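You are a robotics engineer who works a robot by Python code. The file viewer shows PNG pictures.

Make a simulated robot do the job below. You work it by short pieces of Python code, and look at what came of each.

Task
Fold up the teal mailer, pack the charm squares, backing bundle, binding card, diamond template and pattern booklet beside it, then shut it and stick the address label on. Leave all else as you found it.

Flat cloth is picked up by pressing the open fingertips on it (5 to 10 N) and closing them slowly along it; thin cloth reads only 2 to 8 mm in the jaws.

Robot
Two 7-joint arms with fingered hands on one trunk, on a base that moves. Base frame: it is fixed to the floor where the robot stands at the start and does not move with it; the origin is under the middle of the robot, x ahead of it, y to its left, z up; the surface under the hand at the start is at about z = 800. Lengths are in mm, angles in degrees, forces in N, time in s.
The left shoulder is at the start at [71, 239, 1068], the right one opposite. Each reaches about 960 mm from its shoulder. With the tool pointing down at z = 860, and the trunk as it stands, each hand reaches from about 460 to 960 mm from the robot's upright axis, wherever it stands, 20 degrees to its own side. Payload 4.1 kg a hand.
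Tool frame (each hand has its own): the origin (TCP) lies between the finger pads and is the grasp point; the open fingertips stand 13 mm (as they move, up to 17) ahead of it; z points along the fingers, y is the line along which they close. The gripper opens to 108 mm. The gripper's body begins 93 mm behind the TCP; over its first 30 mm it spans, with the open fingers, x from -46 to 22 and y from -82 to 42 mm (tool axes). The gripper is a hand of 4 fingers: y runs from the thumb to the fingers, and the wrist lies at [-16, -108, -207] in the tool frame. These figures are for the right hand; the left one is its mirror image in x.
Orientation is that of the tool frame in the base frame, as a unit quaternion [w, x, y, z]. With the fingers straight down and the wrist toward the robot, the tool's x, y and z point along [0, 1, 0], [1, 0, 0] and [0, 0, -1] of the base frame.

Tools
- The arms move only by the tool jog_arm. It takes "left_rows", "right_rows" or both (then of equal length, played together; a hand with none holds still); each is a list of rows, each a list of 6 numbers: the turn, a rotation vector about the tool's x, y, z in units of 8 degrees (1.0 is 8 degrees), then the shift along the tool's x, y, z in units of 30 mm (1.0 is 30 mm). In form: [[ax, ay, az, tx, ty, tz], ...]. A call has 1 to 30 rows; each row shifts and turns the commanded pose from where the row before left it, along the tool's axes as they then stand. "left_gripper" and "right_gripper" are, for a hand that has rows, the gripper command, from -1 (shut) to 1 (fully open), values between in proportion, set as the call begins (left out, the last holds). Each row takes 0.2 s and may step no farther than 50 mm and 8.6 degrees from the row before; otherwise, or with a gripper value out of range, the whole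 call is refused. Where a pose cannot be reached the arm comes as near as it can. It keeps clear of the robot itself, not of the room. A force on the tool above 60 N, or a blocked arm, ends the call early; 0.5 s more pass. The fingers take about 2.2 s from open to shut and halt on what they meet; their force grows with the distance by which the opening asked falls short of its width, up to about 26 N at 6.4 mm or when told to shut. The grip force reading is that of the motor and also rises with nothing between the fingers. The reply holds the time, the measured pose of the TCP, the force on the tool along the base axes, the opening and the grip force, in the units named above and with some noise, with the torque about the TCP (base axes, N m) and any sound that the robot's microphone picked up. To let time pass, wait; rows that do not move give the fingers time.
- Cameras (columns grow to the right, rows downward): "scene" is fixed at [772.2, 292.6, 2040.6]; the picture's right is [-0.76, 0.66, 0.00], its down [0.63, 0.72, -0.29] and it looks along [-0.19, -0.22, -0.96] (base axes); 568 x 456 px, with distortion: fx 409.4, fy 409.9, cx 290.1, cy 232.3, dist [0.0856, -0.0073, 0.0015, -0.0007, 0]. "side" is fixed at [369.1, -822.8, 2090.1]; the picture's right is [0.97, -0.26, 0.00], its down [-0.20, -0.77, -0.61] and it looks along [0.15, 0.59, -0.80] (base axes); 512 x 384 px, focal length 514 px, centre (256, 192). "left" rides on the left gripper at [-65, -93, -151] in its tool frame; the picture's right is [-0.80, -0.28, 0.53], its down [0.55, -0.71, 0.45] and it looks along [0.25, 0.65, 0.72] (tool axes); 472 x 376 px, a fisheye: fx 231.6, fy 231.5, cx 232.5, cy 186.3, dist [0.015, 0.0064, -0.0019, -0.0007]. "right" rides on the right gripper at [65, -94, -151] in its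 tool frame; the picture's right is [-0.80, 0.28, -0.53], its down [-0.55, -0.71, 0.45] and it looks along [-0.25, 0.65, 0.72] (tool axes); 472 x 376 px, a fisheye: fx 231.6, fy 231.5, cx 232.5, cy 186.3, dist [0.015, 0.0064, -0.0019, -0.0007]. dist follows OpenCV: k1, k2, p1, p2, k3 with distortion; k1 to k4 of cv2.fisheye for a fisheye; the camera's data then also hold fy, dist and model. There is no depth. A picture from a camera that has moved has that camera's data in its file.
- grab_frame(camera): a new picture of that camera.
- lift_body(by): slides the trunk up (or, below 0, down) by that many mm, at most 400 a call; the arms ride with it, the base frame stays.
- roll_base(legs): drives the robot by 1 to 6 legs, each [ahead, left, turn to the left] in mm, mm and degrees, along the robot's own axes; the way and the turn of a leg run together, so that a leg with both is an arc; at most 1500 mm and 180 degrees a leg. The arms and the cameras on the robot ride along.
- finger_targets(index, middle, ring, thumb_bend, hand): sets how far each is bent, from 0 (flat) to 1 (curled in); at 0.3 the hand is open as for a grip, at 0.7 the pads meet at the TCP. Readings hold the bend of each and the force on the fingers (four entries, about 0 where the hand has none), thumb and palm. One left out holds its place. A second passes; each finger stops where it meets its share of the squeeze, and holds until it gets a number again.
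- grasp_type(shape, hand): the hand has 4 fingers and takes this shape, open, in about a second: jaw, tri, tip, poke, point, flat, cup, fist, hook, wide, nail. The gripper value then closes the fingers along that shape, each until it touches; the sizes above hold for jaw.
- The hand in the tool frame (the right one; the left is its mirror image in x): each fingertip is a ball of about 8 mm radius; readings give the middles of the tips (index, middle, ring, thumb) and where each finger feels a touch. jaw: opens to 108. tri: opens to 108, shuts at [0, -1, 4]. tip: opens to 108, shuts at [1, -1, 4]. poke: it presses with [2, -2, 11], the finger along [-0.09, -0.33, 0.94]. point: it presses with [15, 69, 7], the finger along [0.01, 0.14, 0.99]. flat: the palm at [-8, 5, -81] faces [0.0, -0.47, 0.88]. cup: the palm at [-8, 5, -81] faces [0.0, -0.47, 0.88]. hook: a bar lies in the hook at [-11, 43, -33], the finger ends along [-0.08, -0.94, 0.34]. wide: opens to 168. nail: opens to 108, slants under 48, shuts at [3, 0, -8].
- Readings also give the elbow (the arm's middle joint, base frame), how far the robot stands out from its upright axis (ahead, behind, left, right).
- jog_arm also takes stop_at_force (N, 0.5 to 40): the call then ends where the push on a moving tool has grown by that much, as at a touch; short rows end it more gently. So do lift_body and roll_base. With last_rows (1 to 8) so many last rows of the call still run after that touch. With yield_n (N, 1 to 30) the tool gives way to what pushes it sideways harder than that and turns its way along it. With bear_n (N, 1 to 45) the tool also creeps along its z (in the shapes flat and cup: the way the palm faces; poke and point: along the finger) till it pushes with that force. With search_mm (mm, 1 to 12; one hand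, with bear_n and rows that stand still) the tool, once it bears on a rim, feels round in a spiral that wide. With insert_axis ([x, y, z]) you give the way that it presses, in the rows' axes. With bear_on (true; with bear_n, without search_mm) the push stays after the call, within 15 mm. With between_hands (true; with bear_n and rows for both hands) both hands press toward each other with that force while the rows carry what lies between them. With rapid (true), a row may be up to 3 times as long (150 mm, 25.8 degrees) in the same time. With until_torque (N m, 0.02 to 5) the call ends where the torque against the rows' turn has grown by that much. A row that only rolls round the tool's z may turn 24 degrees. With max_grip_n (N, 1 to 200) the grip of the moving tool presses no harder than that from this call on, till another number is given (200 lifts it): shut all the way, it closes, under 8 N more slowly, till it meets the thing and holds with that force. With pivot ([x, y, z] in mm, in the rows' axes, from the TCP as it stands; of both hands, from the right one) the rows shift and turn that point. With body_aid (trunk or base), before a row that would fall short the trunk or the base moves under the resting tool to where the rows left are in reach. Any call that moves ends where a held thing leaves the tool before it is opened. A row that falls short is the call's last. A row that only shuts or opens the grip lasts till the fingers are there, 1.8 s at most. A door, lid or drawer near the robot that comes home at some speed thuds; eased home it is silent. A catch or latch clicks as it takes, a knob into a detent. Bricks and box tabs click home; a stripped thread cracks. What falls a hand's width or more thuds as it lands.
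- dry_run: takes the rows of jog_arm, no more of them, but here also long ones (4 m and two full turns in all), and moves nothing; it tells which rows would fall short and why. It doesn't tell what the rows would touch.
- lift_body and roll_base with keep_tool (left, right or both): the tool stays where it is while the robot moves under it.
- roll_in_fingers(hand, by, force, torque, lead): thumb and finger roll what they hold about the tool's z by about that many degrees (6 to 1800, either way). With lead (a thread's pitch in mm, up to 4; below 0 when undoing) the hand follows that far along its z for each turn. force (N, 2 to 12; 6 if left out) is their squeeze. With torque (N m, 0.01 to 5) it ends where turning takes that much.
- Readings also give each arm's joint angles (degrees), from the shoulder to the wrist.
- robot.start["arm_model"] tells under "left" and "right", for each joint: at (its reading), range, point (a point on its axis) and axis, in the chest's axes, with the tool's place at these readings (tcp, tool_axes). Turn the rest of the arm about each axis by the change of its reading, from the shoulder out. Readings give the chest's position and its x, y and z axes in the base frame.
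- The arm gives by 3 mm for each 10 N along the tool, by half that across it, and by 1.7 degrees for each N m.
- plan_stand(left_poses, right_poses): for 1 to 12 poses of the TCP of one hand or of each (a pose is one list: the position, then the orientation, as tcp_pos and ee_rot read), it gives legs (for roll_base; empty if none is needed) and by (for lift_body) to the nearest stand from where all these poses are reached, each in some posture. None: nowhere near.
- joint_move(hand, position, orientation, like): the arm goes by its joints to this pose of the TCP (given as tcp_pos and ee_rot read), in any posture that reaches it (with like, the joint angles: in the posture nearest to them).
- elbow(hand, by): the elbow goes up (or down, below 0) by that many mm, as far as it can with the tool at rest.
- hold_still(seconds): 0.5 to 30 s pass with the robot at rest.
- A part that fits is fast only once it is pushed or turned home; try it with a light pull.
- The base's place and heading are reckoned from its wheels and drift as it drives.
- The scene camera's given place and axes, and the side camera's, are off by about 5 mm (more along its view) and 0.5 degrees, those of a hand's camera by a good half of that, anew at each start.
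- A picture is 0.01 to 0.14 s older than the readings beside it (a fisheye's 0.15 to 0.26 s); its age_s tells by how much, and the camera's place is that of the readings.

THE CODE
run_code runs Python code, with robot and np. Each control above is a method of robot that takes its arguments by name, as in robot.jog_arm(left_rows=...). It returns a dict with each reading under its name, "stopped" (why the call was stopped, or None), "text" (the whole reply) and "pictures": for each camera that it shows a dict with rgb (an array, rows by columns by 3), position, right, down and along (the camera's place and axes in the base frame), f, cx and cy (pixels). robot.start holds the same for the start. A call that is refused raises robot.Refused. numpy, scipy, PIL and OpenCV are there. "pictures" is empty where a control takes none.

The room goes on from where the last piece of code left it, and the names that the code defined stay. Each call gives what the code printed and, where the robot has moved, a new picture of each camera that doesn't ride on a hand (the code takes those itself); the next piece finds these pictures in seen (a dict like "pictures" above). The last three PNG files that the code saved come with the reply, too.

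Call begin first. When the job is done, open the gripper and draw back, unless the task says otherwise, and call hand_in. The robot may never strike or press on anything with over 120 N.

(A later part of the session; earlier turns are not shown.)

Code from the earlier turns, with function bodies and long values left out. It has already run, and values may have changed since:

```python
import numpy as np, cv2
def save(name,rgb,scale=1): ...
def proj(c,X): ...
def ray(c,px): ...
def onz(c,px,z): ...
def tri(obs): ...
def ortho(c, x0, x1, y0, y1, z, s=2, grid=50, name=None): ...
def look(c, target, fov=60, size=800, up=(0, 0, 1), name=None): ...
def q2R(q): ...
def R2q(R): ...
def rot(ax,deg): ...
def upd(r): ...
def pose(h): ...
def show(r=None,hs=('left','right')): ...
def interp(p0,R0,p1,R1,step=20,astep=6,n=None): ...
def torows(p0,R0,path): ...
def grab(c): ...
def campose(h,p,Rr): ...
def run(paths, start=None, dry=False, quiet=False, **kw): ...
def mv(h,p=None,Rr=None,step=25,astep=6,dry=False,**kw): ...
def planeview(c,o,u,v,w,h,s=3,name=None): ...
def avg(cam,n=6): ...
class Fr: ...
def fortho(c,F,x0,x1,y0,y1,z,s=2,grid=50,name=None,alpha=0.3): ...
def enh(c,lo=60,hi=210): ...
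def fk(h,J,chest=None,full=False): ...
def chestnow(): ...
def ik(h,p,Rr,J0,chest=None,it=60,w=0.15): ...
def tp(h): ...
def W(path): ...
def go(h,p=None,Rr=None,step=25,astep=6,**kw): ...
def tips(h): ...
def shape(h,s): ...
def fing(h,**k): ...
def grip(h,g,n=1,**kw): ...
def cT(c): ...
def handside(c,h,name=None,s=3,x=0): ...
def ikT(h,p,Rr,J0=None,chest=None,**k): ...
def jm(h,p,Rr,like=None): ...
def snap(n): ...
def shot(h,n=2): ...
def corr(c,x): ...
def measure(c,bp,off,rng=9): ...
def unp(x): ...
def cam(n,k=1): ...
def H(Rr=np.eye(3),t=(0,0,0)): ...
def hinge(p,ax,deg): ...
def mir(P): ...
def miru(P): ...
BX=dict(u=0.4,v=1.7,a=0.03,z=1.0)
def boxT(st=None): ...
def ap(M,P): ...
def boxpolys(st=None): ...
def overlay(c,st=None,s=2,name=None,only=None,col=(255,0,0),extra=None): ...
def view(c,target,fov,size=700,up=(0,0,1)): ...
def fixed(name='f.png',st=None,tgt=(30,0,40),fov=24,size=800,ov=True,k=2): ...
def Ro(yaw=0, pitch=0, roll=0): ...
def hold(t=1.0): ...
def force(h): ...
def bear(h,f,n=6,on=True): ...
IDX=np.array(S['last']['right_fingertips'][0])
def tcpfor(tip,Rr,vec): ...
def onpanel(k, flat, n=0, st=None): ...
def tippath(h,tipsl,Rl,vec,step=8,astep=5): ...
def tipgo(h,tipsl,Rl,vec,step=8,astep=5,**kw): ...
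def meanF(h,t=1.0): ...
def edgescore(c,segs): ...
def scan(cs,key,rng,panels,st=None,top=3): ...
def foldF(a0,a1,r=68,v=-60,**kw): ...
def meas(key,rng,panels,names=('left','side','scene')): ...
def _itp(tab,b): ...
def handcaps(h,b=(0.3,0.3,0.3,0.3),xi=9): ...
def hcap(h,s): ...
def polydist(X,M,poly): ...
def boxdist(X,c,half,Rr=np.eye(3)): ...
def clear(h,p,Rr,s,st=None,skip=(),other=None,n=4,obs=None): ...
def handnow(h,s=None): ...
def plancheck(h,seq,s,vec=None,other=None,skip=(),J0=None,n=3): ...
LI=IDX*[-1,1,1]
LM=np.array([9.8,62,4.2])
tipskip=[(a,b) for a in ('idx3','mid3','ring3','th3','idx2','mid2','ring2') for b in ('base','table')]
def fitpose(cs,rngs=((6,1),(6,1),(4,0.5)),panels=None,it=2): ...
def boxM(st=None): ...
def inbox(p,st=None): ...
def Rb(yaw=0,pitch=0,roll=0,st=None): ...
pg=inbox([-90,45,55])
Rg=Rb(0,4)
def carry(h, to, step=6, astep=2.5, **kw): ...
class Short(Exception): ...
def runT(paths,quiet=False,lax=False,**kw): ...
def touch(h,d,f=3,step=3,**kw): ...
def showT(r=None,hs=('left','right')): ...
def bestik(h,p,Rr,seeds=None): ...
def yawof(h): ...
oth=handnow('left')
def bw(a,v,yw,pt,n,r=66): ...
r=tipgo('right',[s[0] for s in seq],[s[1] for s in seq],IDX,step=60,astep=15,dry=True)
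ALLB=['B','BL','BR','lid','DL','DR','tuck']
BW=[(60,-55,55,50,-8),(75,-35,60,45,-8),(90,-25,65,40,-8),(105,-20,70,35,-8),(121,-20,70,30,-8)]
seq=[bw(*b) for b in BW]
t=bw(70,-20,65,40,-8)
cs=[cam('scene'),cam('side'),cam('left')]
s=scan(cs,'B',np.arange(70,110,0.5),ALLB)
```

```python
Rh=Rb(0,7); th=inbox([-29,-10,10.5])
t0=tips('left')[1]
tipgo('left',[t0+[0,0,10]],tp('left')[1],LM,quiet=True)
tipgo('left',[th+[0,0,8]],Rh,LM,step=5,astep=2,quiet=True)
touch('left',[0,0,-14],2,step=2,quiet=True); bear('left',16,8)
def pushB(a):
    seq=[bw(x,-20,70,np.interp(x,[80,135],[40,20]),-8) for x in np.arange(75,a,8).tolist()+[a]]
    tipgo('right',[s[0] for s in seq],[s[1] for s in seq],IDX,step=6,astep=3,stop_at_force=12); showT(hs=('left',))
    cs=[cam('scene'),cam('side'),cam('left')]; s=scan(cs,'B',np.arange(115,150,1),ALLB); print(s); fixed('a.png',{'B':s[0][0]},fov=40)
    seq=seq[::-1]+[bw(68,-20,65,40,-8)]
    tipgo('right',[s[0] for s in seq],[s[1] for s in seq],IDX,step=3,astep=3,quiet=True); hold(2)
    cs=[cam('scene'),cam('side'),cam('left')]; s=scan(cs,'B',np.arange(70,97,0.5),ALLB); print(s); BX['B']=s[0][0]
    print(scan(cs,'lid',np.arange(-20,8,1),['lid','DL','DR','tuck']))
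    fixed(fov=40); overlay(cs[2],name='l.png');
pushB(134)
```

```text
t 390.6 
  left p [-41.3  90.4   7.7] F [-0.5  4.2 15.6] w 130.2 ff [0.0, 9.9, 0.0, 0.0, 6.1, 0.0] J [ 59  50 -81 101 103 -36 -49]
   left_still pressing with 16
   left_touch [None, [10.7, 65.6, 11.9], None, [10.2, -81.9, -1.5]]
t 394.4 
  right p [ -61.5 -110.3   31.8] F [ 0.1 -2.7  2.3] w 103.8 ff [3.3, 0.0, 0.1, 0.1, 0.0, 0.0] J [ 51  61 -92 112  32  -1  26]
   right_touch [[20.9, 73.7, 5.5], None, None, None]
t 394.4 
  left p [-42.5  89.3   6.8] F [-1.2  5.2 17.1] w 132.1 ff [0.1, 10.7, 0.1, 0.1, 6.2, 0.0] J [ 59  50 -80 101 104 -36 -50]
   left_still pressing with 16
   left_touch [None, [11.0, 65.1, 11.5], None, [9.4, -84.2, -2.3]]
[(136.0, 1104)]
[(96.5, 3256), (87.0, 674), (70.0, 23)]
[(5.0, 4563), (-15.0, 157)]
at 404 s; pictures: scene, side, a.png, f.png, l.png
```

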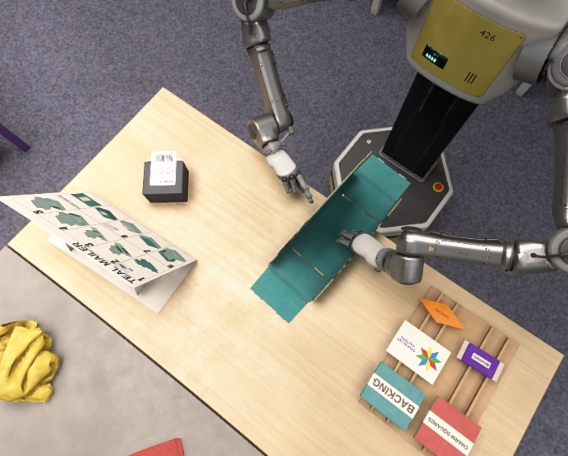

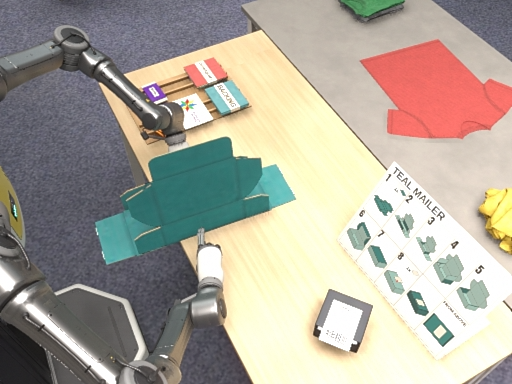

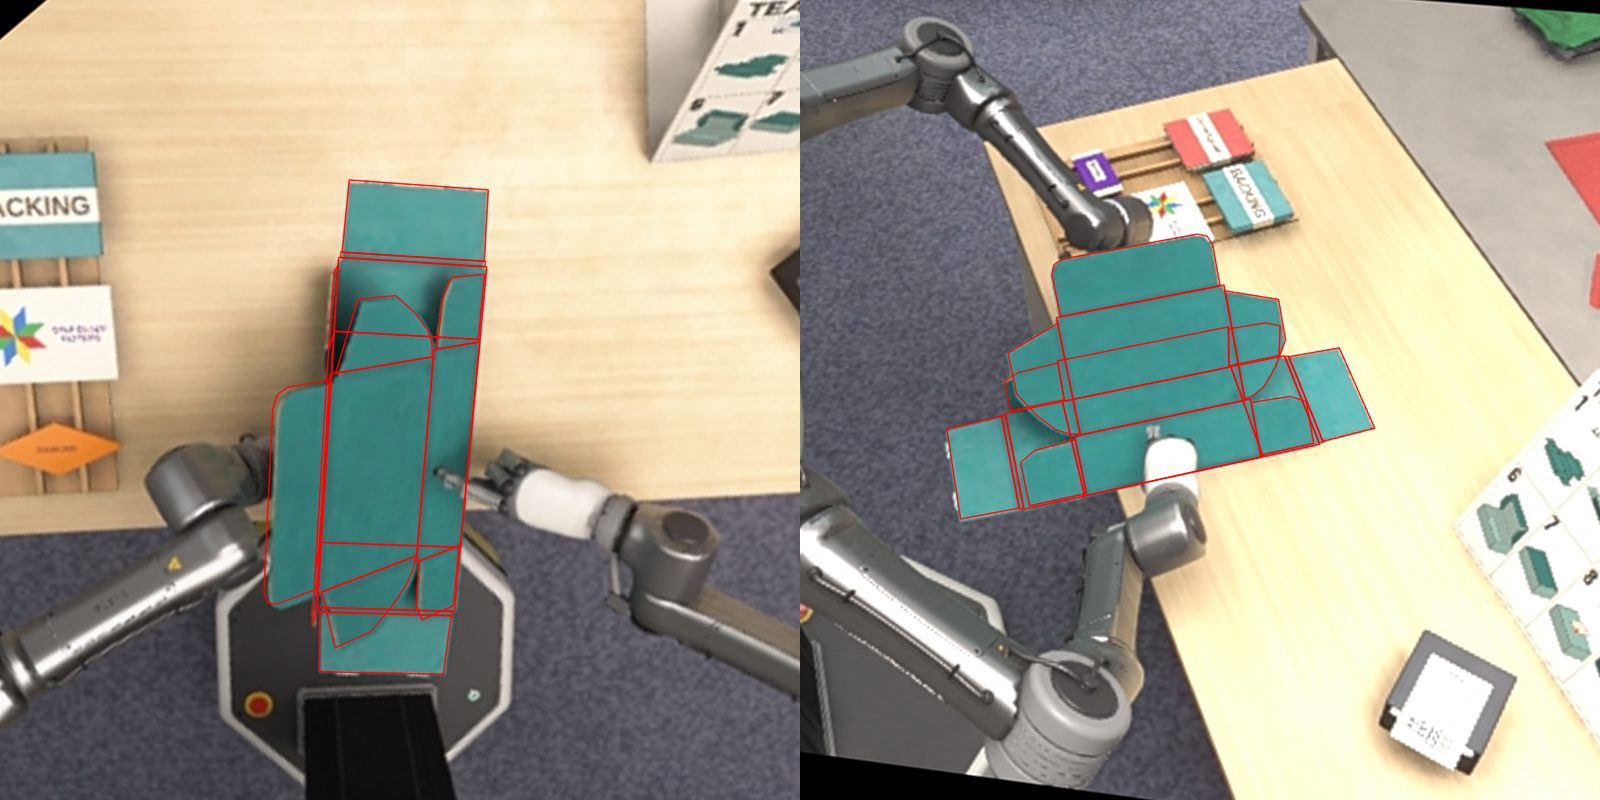

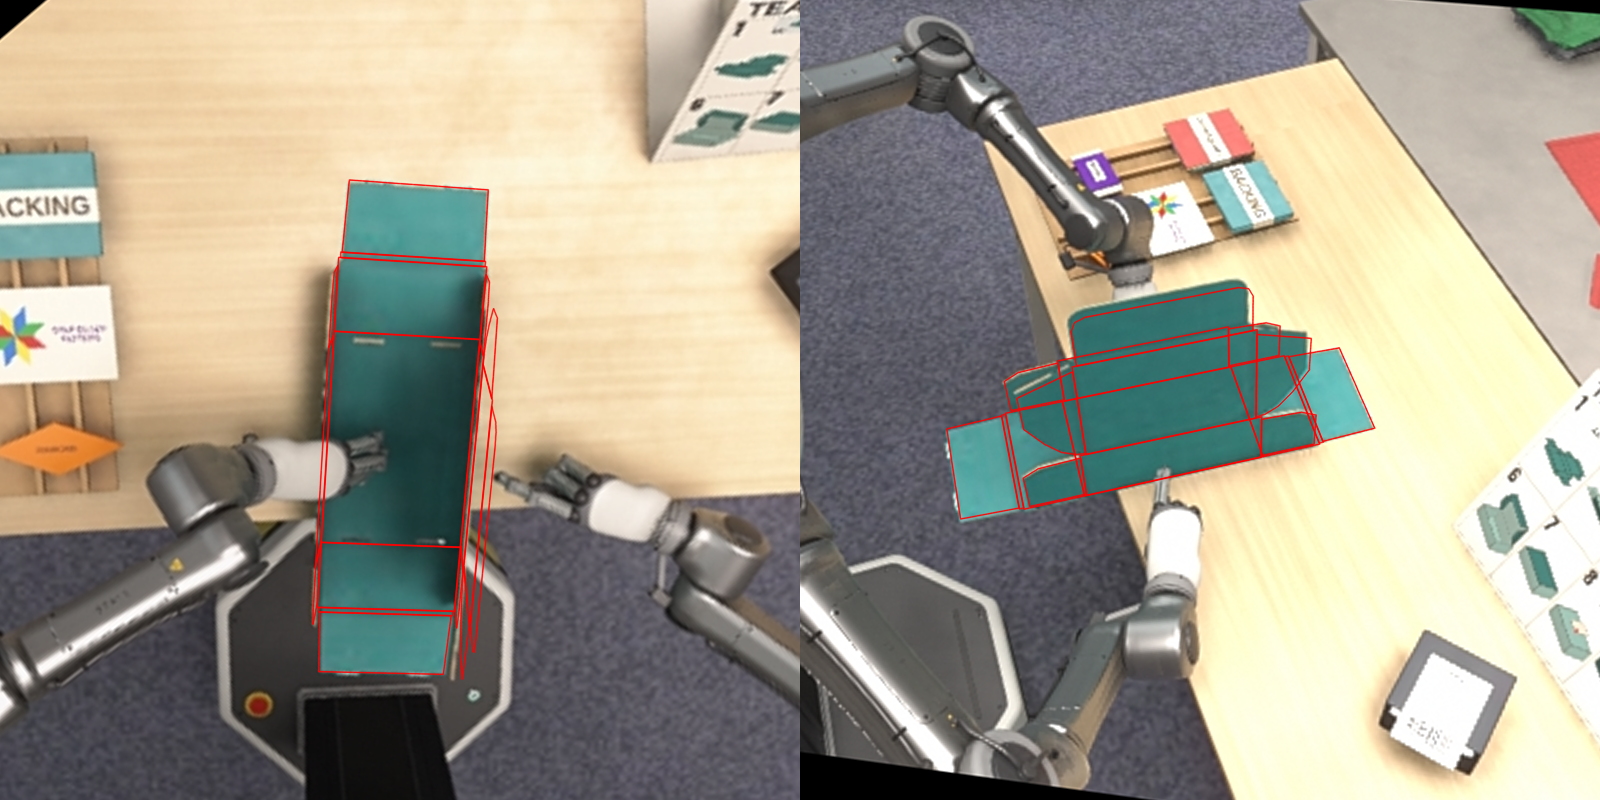

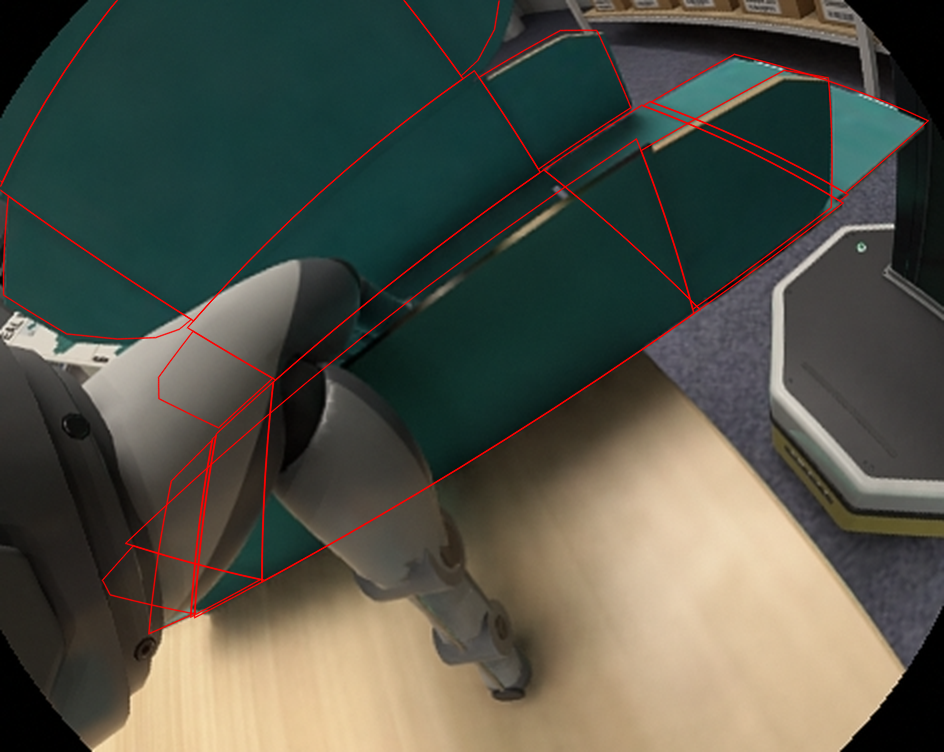

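```python
BX['B']=100.5
t0=tips('right')[0]; tipgo('right',[t0+[-20,-80,20],[-120,-360,200]],Ro(50,20),IDX,step=20,quiet=True)
p0,R0=tp('left'); go('left',p0+[0,0,20],R0,step=8,quiet=True); go('left',p0+[0,0,110],Rb(0,2),step=15,quiet=True)
shape('left','jaw'); grip('left',0.0,n=6)
cs=[cam('scene',2),cam('side',2),cam('left')]; fitpose(cs,((4,1),(4,1),(3,0.5)),panels=['base','L','Li','R','Ri'],it=2); s=scan(cs,'F',np.arange(70,100,0.5),['F','FL','FR']); print(s); BX['F']=s[0][0]
pg=inbox([-87,45,55]); Rg=Rb(0,2)
go('left',pg+[0,0,65],Rg,quiet=True); go('left',pg,Rg,step=10,stop_at_force=4,quiet=True)
r=grip('left',-1,max_grip_n=14); r=hold(1.0); showT(r,('left',))
PG=np.array([-85,45,55.])
def lead(to,lag=0,n=None,h='left',pg=None,pitch=2):
    pg=PG if pg is None else pg
    p0,R0=tp(h); c0=np.array([BX['u'],BX['v']]); a0=BX['a']; y0=yawof(h)
    n=n or int(max(np.linalg.norm(np.array(to[:2])-c0)/5,abs(to[2]+lag-y0)/2.5,2)); path=[]; e0=p0-inbox(pg)
    for i in range(1,n+1):
        f=i/n; c=c0+(np.array(to[:2])-c0)*f; st=dict(u=c[0],v=c[1],a=a0+(to[2]-a0)*f)
        path.append((inbox(pg,st)+e0*[1-f,1-f,0],Ro(y0+(to[2]+lag-y0)*f,pitch)))
    runT({h:path},stop_at_force=10,quiet=True); BX.update(st)
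FLAT=['base','L','Li','R','Ri']
for to in ((-35,-8,-65),(-45,-14,-35)):
    lead(to,3); hold(0.5)
    cs=[cam('scene',2),cam('side',2),cam('left')]; fitpose(cs,((8,1),(8,1),(6,0.5)),panels=FLAT,it=3)
fixed(fov=40)
```

```text
t 409.7 
  left p [-42.4  87.6  18. ] F [0.3 0.4 0.4] w 130.9 ff [0.0, 0.1, 0.1, 0.0, 0.1, 0.0] J [ 60  50 -80 102 103 -37 -47]
Traceback (most recent call last):
  File "code42", line 4, in <module>
    p0,R0=tp('left'); go('left',p0+[0,0,20],R0,step=8,quiet=True); go('left',p0+[0,0,110],Rb(0,2),step=15,quiet=True)
                      ~~^^^^^^^^^^^^^^^^^^^^^^^^^^^^^^^^^^^^^^^^^
Short: ('left', np.float64(8.6), np.float64(0.9))
at 410 s; pictures: scene, side
```

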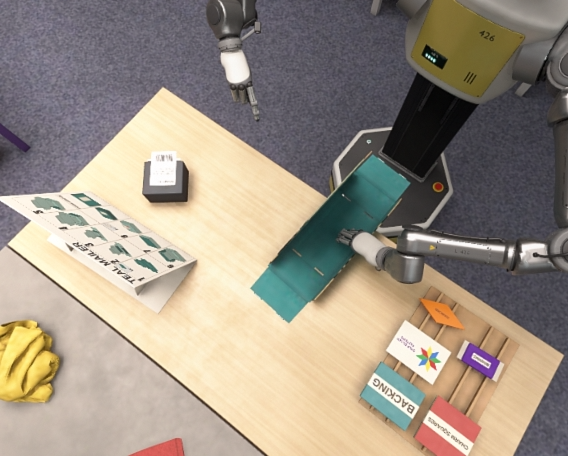

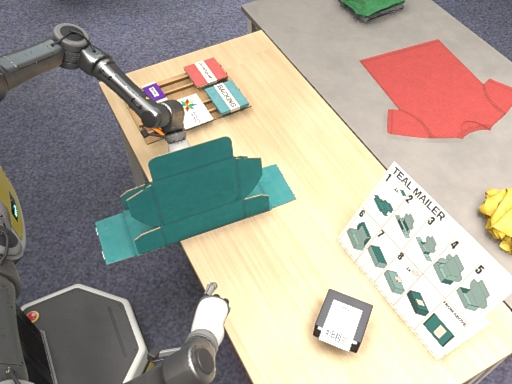

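```python
def unpress(h,dz=20):
    p0,R0=tp(h); return go(h,p0+[0,0,dz],R0,step=8,quiet=True,lax=True)
p0,R0=tp('left'); go('left',p0+[0,0,100],Rb(0,2),step=15,quiet=True)
shape('left','jaw'); grip('left',0.0,n=6)
FLAT=['base','L','Li','R','Ri']
cs=[cam('scene',2),cam('side',2),cam('left')]; fitpose(cs,((4,1),(4,1),(3,0.5)),panels=FLAT,it=2); s=scan(cs,'F',np.arange(70,100,0.5),['F','FL','FR']); print(s); BX['F']=s[0][0]
pg=inbox([-87,45,55]); Rg=Rb(0,2)
go('left',pg+[0,0,65],Rg,quiet=True); go('left',pg,Rg,step=10,stop_at_force=4,quiet=True)
r=grip('left',-1,max_grip_n=14); r=hold(1.0); showT(r,('left',))
PG=np.array([-85,45,55.])
def lead(to,lag=0,n=None,h='left',pg=None,pitch=2):
    pg=PG if pg is None else pg
    p0,R0=tp(h); c0=np.array([BX['u'],BX['v']]); a0=BX['a']; y0=yawof(h)
    n=n or int(max(np.linalg.norm(np.array(to[:2])-c0)/5,abs(to[2]+lag-y0)/2.5,2)); path=[]; e0=p0-inbox(pg)
    for i in range(1,n+1):
        f=i/n; c=c0+(np.array(to[:2])-c0)*f; st=dict(u=c[0],v=c[1],a=a0+(to[2]-a0)*f)
        path.append((inbox(pg,st)+e0*[1-f,1-f,0],Ro(y0+(to[2]+lag-y0)*f,pitch)))
    runT({h:path},stop_at_force=10,quiet=True); BX.update(st)
for to in ((-35,-8,-65),(-45,-14,-35)):
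    lead(to,3); hold(0.5)
    cs=[cam('scene',2),cam('side',2),cam('left')]; fitpose(cs,((8,1),(8,1),(6,0.5)),panels=FLAT,it=3)
fixed(fov=40)
```

```text
{'u': -31.9, 'v': -3.2, 'a': -94.3}
[(83.0, 960), (81.5, 919), (70.0, 329)]
t 422.5 
  left p [18.2 81.5 53. ] F [-0.8 -0.   0.6] w 0.0 ff [9.5, 4.0, 0.2, 0.0, 13.2, 0.0] J [ 66  46 -78  93 106 -45 -48]
   left_touch [[-8.4, -1.7, 5.6], [9.4, -2.8, 5.2], None, [-1.5, -5.4, 2.8]]
{'u': -31.0, 'v': -8.0, 'a': -64.2}
{'u': -42.5, 'v': -15.0, 'a': -34.3}
at 429 s; pictures: scene, side, f.png
```

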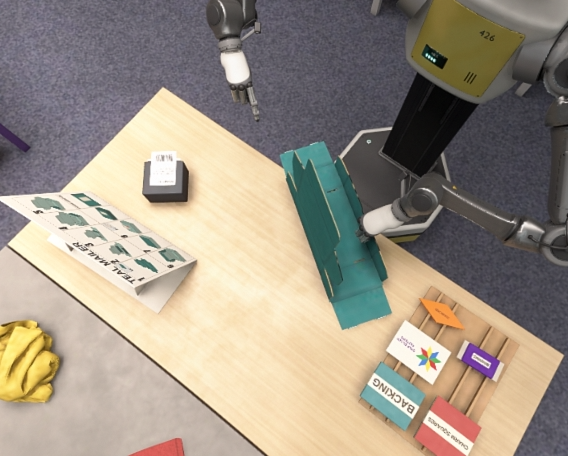

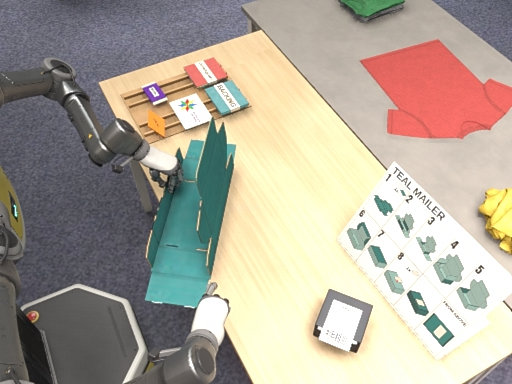

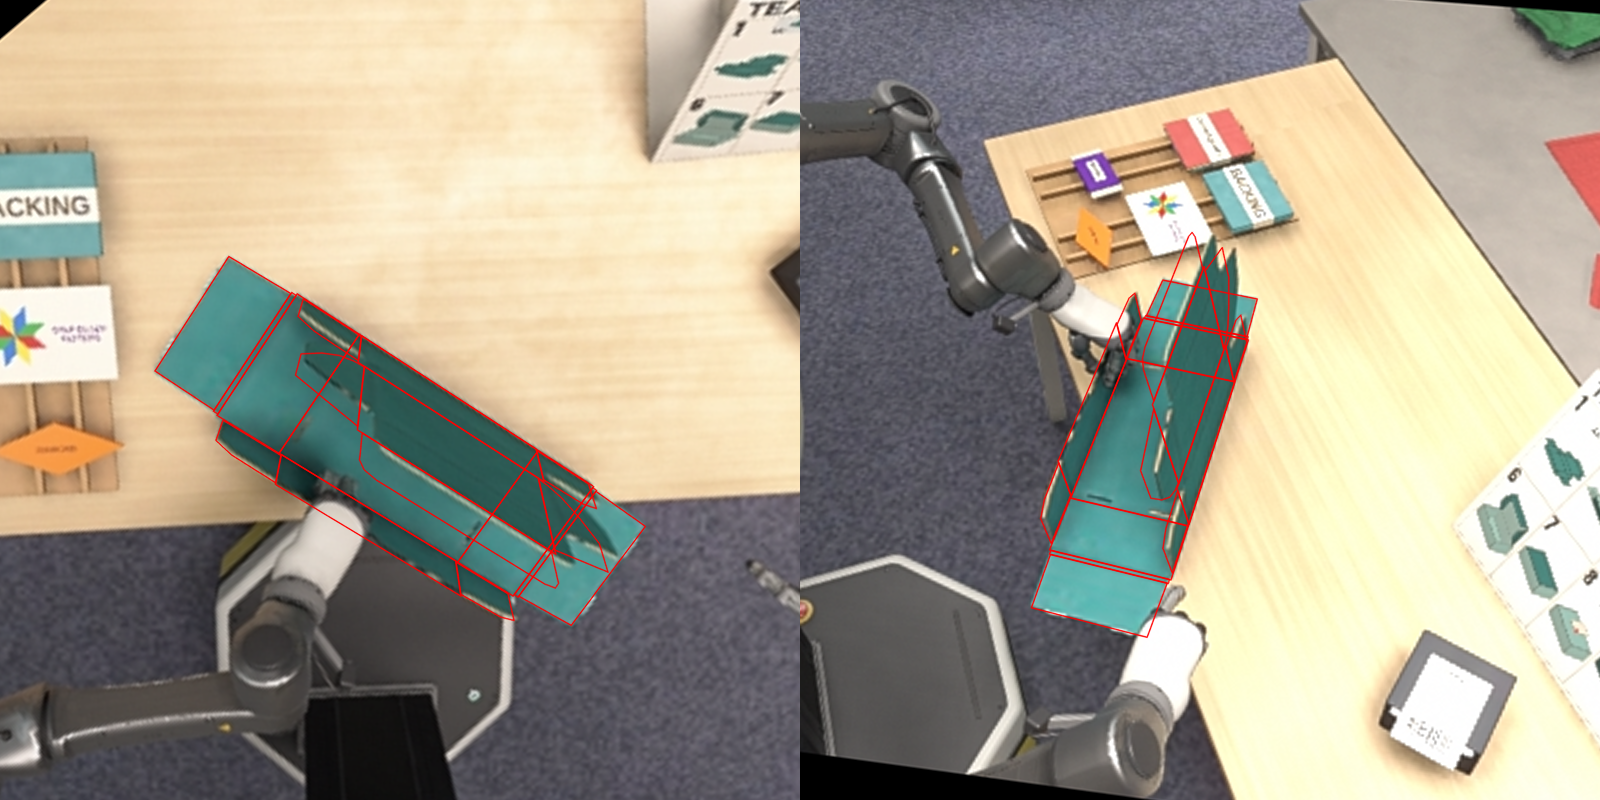

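```python
for to in ((-55,-18,-15),(-72,-18,0.5)):
    lead(to,2); hold(0.5)
    cs=[cam('scene',2),cam('side',2),cam('left')]; fitpose(cs,((8,1),(8,1),(6,0.5)),panels=FLAT,it=3)
showT(hs=('left',))
grip('left',0.0,max_grip_n=200); hold(1)
p0,R0=tp('left'); go('left',p0+[0,0,75],R0,quiet=True,step=12)
go('left',[-150,200,200],Ro(-35),quiet=True)
def fitang(cs,key,panels,w=12,d=1,c=None):
    c=BX[key] if c is None else c
    s=scan(cs,key,c+np.arange(-w,w+1e-6,d),panels); BX[key]=s[0][0]; print(key,s)
cs=[cam('scene',2),cam('side',2),cam('left')]; fitpose(cs,((4,1),(4,1),(2,0.5)),panels=FLAT,it=2)
fitang(cs,'F',['F','FL','FR'],10,.5,86); fitang(cs,'B',ALLB,10,.5,95)
fixed(tgt=(-50,-15,60),fov=32); overlay(cs[2],name='l.png');
```

```text
{'u': -55.7, 'v': -20.8, 'a': -16.3}
{'u': -70.0, 'v': -19.5, 'a': 1.8}
t 434.8 
  left p [-158.5   24.7   55.8] F [ 0.3 -0.9 -0.5] w 0.0 ff [5.5, 5.5, 1.5, 0.0, 12.7, 0.1] J [  32   25  -76  129   -3 -108   87]
   left_touch [[-9.6, -2.3, 5.2], [9.7, -2.2, 3.2], [27.3, -2.1, -0.6], [-1.4, -4.4, 2.5]]
t 440.9 
  left p [-154.4  106.   158.8] F [0.4 0.2 0.1] w 54.0 ff [0.0, 0.1, 0.0, 0.1, 0.1, 0.0] J [  14    9  -35  144   -1 -115   27]
   left hand out of reach, approached as far as the arm can row 4 (row 4: joint 4, 6 at its end (1 is at the shoulder); short by 8.0 mm and 1.0 degrees)
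Traceback (most recent call last):
  File "code44", line 8, in <module>
    go('left',[-150,200,200],Ro(-35),quiet=True)
    ~~^^^^^^^^^^^^^^^^^^^^^^^^^^^^^^^^^^^^^^^^^^
Short: ('left', np.float64(102.7), np.float64(20.2))
at 441 s; pictures: scene, side
```

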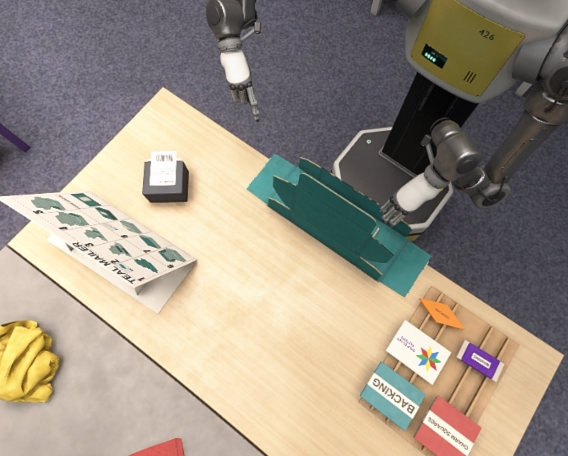

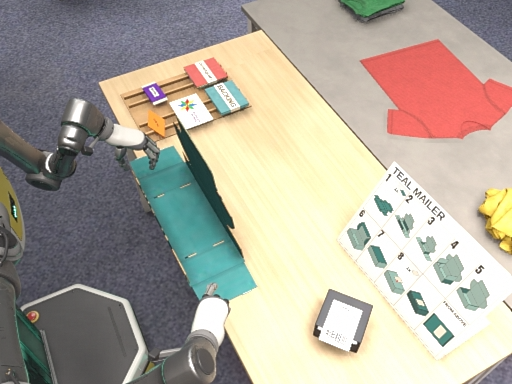

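```python
showT(upd(robot.lift_body(by=120)))
go('left',[-110,200,200],Ro(-50))
def fitang(cs,key,panels,w=12,d=1,c=None):
    c=BX[key] if c is None else c
    s=scan(cs,key,c+np.arange(-w,w+1e-6,d),panels); BX[key]=s[0][0]; print(key,s)
cs=[cam('scene',2),cam('side',2),cam('left')]; fitpose(cs,((4,1),(4,1),(2,0.5)),panels=FLAT,it=2)
fitang(cs,'F',['F','FL','FR'],10,.5,86); fitang(cs,'B',ALLB,10,.5,95)
fixed(tgt=(-50,-15,60),fov=32); overlay(cs[2],name='l.png');
```

```text
t 442.9 
  left p [-154.4  106.2  278.9] F [-0.1  0.  -0.3] w 54.0 ff [0.0, 0.0, 0.0, 0.0, 0.1, 0.0] J [  14    9  -35  144   -2 -115   27]
  right p [-148.7 -419.9  296.2] F [-0.4  0.8  0.9] w 103.8 ff [0.0, 0.0, 0.1, 0.1, 0.0, 0.0] J [ 37 109 -84 121  23  25  42]
t 444.7 
  left p [-111.8  198.9  201.6] F [0.3 0.5 0.6] w 54.0 ff [0.0, 0.0, 0.0, 0.0, 0.0, 0.0] J [  8  29 -15 133  44 -89  -7]
{'u': -71.0, 'v': -21.5, 'a': 1.8}
F [(84.0, 1206)]
B [(95.5, 2655), (104.5, 1945), (85.0, -1696)]
at 445 s; pictures: scene, side, f.png, l.png
```

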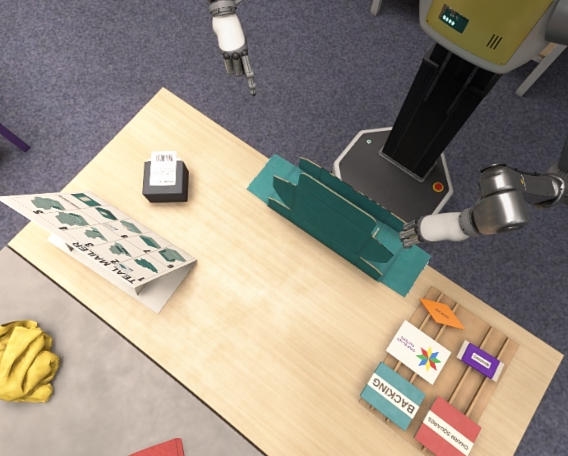

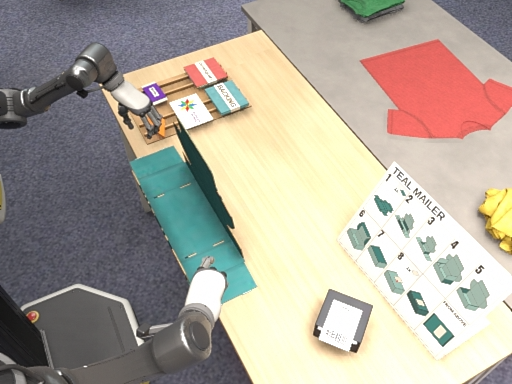

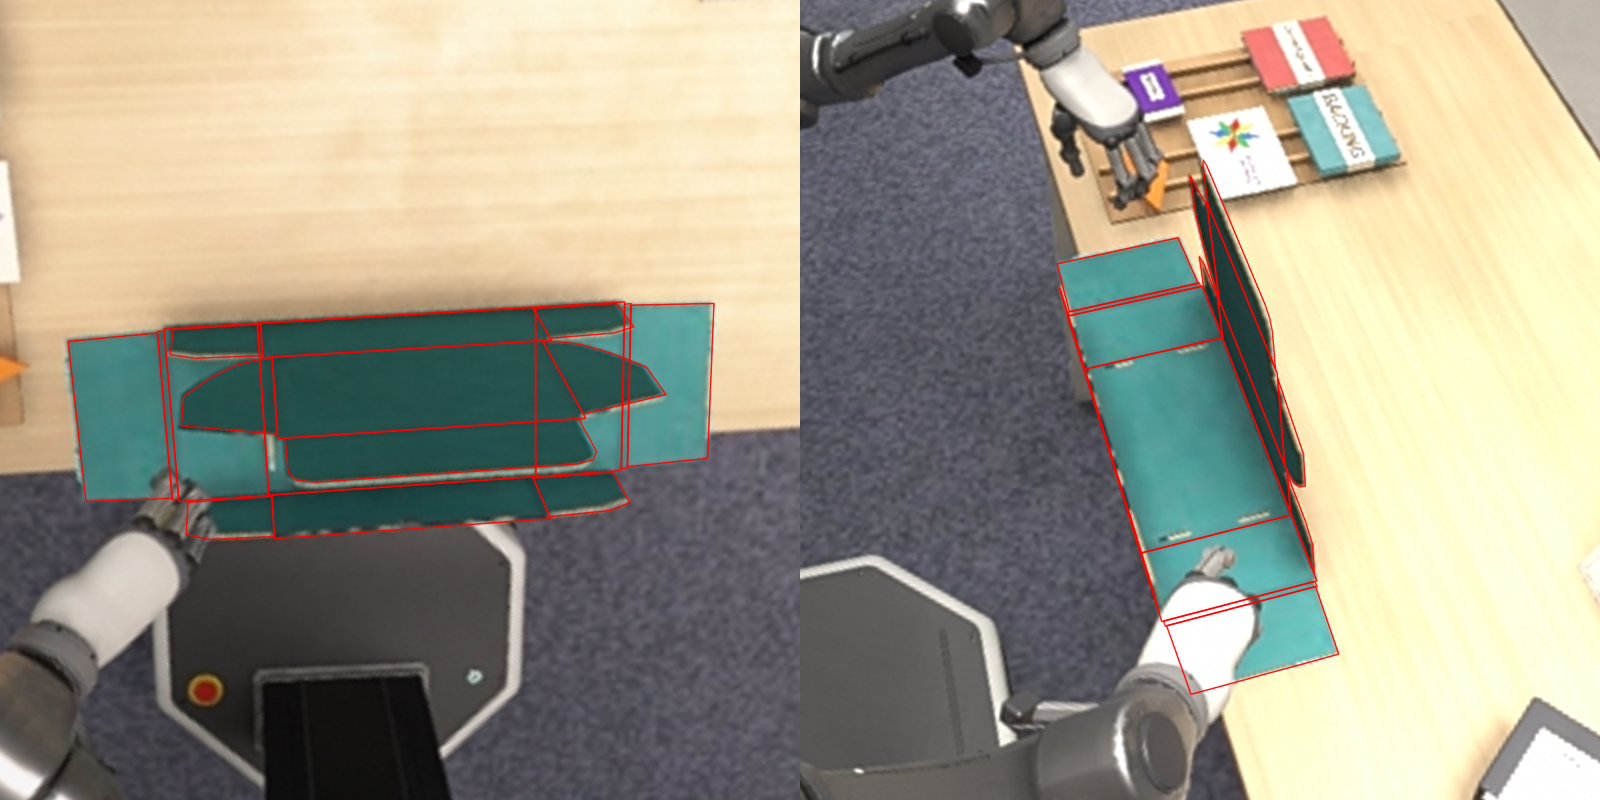

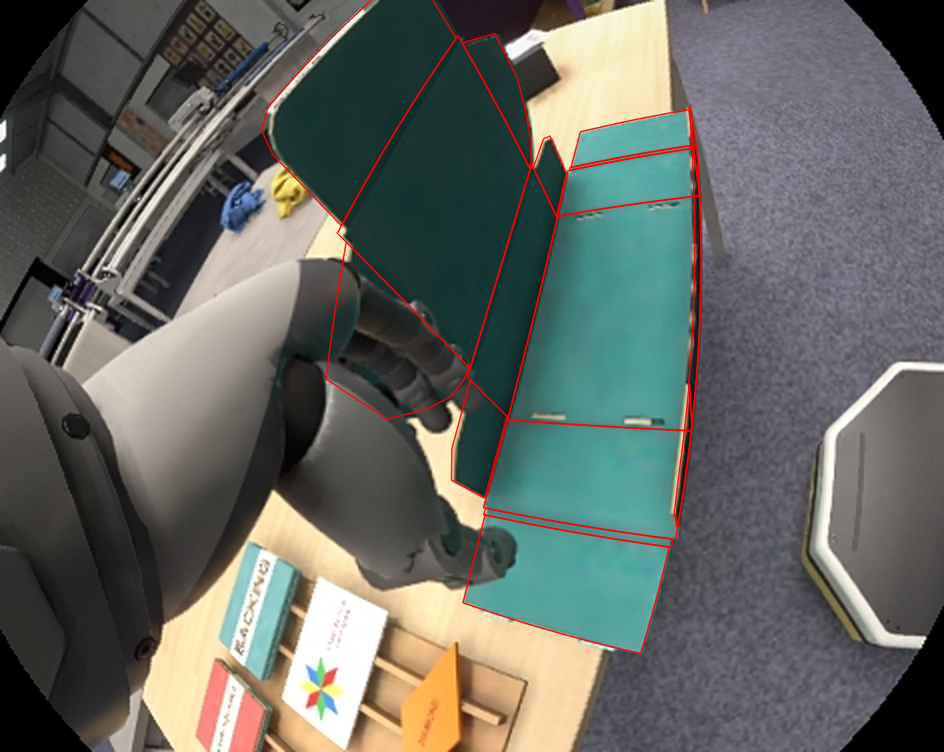

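```python
shape('left','jaw'); fing('left',thumb_bend=0.0)
LS=(.3,.3,.3,0)
for yw in (-65,-75):
  for uu in (15,25,35):
    Rh=Rb(yw,0); th=inbox([uu,5,10.5]); print(yw,uu,clear('left',tcpfor(th,Rh,LM),Rh,LS,dict(F=123),skip=tipskip),ikT('left',tcpfor(th,Rh,LM),Rh)[0].round())
```

```text
-65 15 [(-11, 'th2', 'F'), (-3, 'th2', 'FL'), (11, 'th3', 'L'), (26, 'th2', 'base')] [ 21.  27. -54. 101.  36. -53.  -5.]
-65 25 [(-6, 'th1', 'F'), (4, 'th2', 'FL'), (11, 'th3', 'L'), (22, 'ring1', 'B')] [ 23.  27. -54. 100.  37. -53.  -5.]
-65 35 [(2, 'th1', 'F'), (11, 'th2', 'FL'), (11, 'th3', 'L'), (12, 'ring1', 'B')] [ 24.  27. -54.  98.  38. -52.  -6.]
-75 15 [(0, 'th1', 'F'), (7, 'th2', 'FL'), (11, 'th3', 'L'), (22, 'wrist', 'DL')] [ 25.  29. -55.  99.  48. -53. -18.]
-75 25 [(9, 'th1', 'F'), (11, 'th3', 'L'), (12, 'wrist', 'DL'), (16, 'th1', 'FL')] [ 27.  29. -55.  97.  49. -53. -19.]
-75 35 [(2, 'wrist', 'DL'), (10, 'palm', 'lid'), (11, 'th3', 'L'), (12, 'ring1', 'B')] [ 28.  28. -54.  95.  51. -52. -20.]
at 447 s; pictures: scene, side
```

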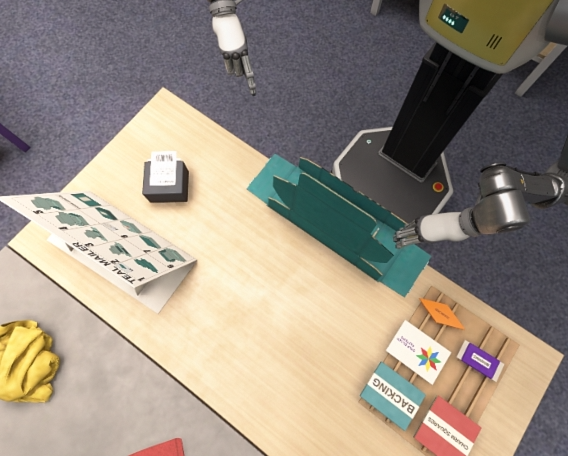

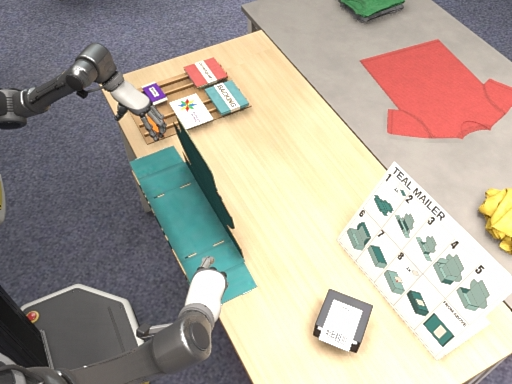

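```python
lib12=r'''
HS={'left':'jaw','right':'point'}
def pathclear(h,path,skip=(),st=None,other=True):
    o='left' if h=='right' else 'right'; oth=handnow(o,HS[o]) if other else None; worst=None
    for i,(p,Rr) in enumerate(path):
        c=clear(h,p,Rr,HS[h],st,skip=skip,other=oth,n=1)[0]
        if worst is None or c[0]<worst[0]: worst=c+(i,len(path))
    return worst
def safetip(h,tipsl,Rl,vec,step=15,astep=5,margin=4,skip=(),**kw):
    if np.ndim(tipsl)==1: tipsl=[tipsl]
    w=pathclear(h,tippath(h,tipsl,Rl,np.array(vec,float),10,4),skip)
    print('clear',w)
    if w[0]<margin: raise Short('clearance '+str(w))
    kw.setdefault('quiet',True)
    return tipgo(h,tipsl,Rl,vec,step,astep,**kw)
def cams(*hs): return [cam('scene',2),cam('side',2)]+[cam(h) for h in hs]
'''
open('lib12.py','w').write(lib12); exec(lib12)
HS['left']=LS
Rh=Rb(-77,0); th=inbox([24,5,10.5])
safetip('left',[inbox([-10,60,190]),inbox([0,5,100]),inbox([20,5,30]),th+[0,0,8]],Rh,LM,skip=tipskip)
touch('left',[0,0,-14],2,step=2,quiet=True); bear('left',20,8)
Rr_=Rb(25,35)
t1=onpanel('lid',(260,-90),22); 
print(t1,[ (round(m),J.round()) for m,J in bestik('right',tcpfor(t1,Rr_,IDX),Rr_)][:3])
safetip('right',[inbox([-60,-230,220]),t1],Rr_,IDX,step=20)
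for a in (92,88,85):
    tipgo('right',[onpanel('lid',(260,-90),8,{'B':a})],Rr_,IDX,step=2,quiet=True)
    cs=cams('left'); fitang(cs,'B',['B','BL','BR'],8,.5,90);  print(scan(cs,'B',np.arange(78,100,.5),ALLB),meanF('right'))
tipgo('right',[t1],Rr_,IDX,step=2,quiet=True); hold(2)
cs=cams('left','right'); fitang(cs,'B',ALLB,10,.5,90); fitang(cs,'lid',['lid','DL','DR','tuck'],8,.5,0)
fixed(tgt=(-50,-15,60),fov=32); overlay(cs[2],name='l.png');
```

```text
clear (8, 'wrist', 'DL', 33, 34)
t 455.0 
  left p [-70.7  39.2  11.8] F [-2.4  4.1 19.8] w 125.8 ff [3.2, 16.2, 0.0, 0.0, 0.0, 0.0] J [ 18  17 -36  95  47 -65 -37]
   left_still pressing with 20
   left_touch [[-8.0, 56.1, 11.1], [11.4, 62.8, 11.7], None, None]
[ -22.96291996 -110.03480543  175.08112436] [(33, array([ -0.,  37., -42., 111., -27., -22.,  57.])), (33, array([ -0.,  37., -41., 111., -26., -22.,  56.])), (31, array([ -4.,  31., -36., 113., -13., -23.,  37.]))]
clear (12, 'idx3', 'lid', 33, 34)
B [(92.0, 190), (88.0, 64)]
[(90.5, 2255), (96.0, 1330), (85.5, 11)] [ 0.05 -0.2   0.2 ]
B [(88.0, 208), (98.0, -644)]
[(86.0, 2119), (90.5, 883), (92.0, 868)] [ 0.01 -0.22  0.06]
B [(85.0, 578), (82.0, 421), (98.0, -372)]
[(83.5, 1999), (86.5, 846), (91.0, 315)] [-0.02  0.27 -0.12]
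B [(83.5, 2977), (91.0, 153), (100.0, -338)]
lid [(0.5, 2111), (3.5, 635), (6.5, 0)]
at 475 s; pictures: scene, side, f.png, l.png
```

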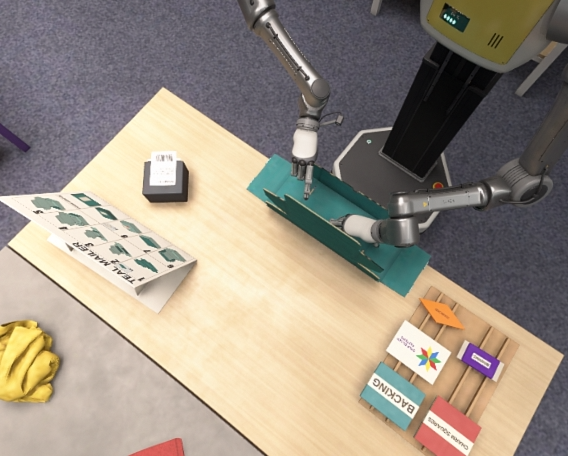

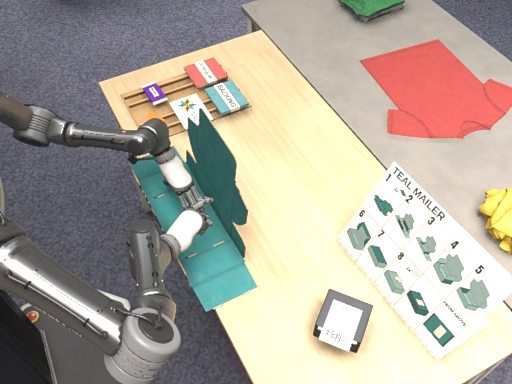

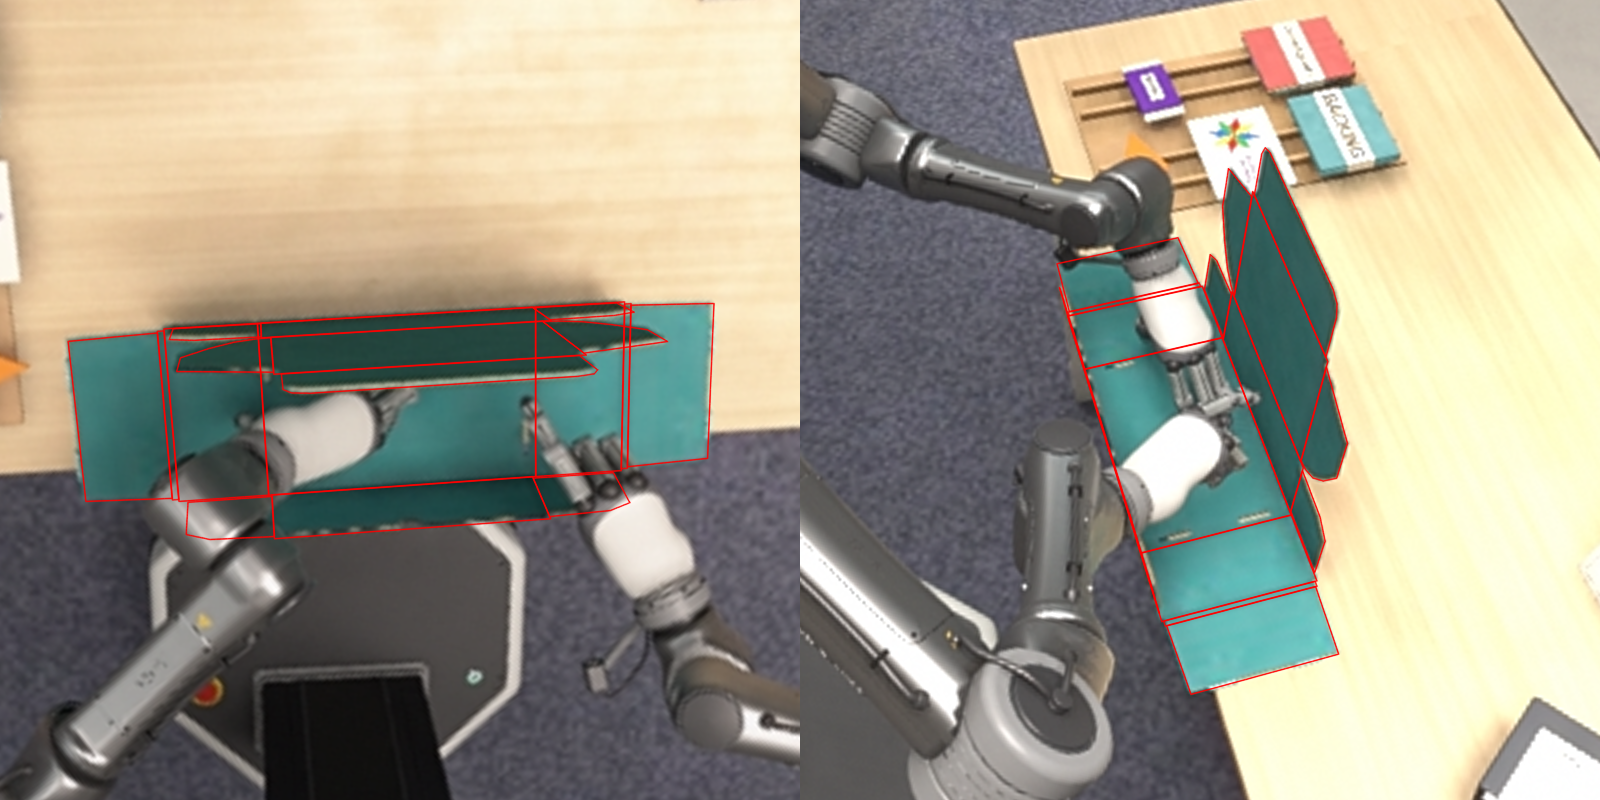

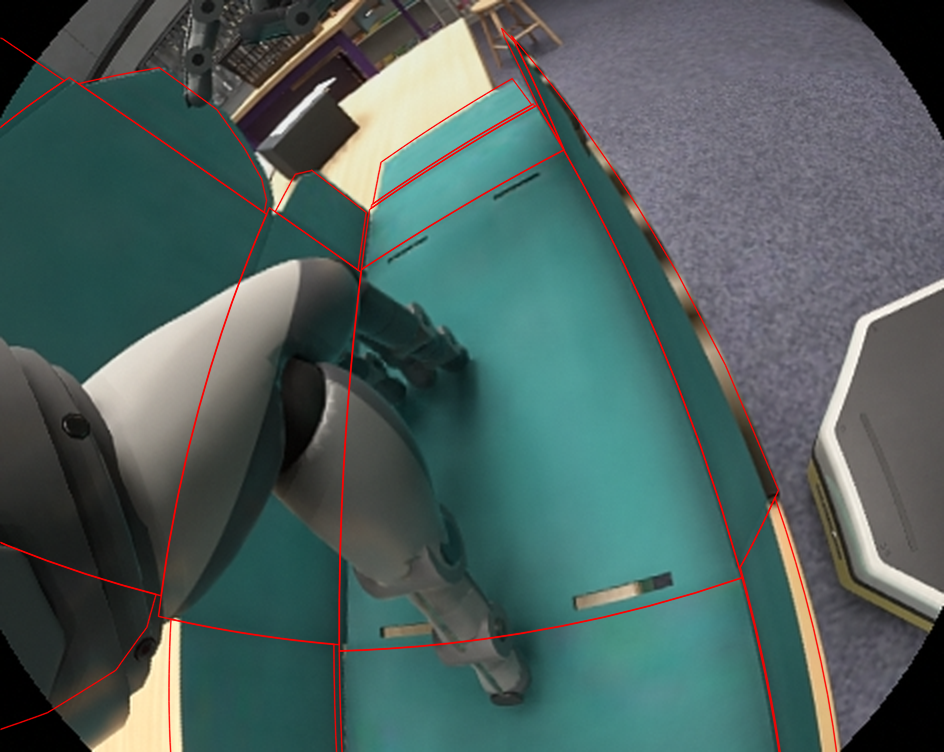

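```python
Rf=Rb(40,28)
f0=onpanel('F',(-152,-50),-8,{'F':68})
safetip('right',[inbox([-40,-110,190]),f0+[-10,-20,90],f0],[Rr_,Rf,Rf],IDX,step=20)
def arc(h,key,flat,angs,Rl,n=-8,vec=None,**kw):
    vec=(IDX if h=='right' else LI) if vec is None else vec
    kw.setdefault('quiet',True)
    return tipgo(h,[onpanel(key,flat,n,{key:a}) for a in angs],Rl,vec,**kw)
arc('right','F',(-152,-50),np.arange(72,128,5),Rf,step=7,stop_at_force=10,quiet=False); showT(hs=('left',))
cs=cams('left'); print(scan(cs,'F',np.arange(115,140,1),['F','FL','FR'])); overlay(cs[2],{'F':128},name='a.png')
arc('right','F',(-152,-50),np.arange(122,74,-5),Rf,step=4); hold(1)
cs=cams('left','right'); fitang(cs,'F',['F','FL','FR'],12,.5,93); overlay(cs[2],name='l.png');
```

```text
clear (16, 'idx3', 'F', 27, 30)
t 482.2 
  right p [-154.7 -122.8   32.4] F [-3.1  0.   1.6] w 0.0 ff [3.1, 0.1, 0.1, 0.1, 0.1, 0.0] J [ 36  55 -91 117 134  37 -78]
   right_touch [[10.5, 76.1, 5.4], None, None, None]
t 482.2 
  left p [-71.   39.1  11.4] F [-1.6  4.4 19.6] w 130.3 ff [0.6, 18.7, 0.0, 0.1, 0.1, 0.1] J [ 18  17 -36  95  46 -65 -37]
   left_still pressing with 20
   left_touch [[-9.1, 61.2, 11.1], [10.1, 63.3, 9.8], None, None]
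[(124.0, 450), (115.0, -116)]
F [(93.0, 1022), (91.5, 955), (85.5, 42)]
at 488 s; pictures: scene, side, a.png, l.png
```

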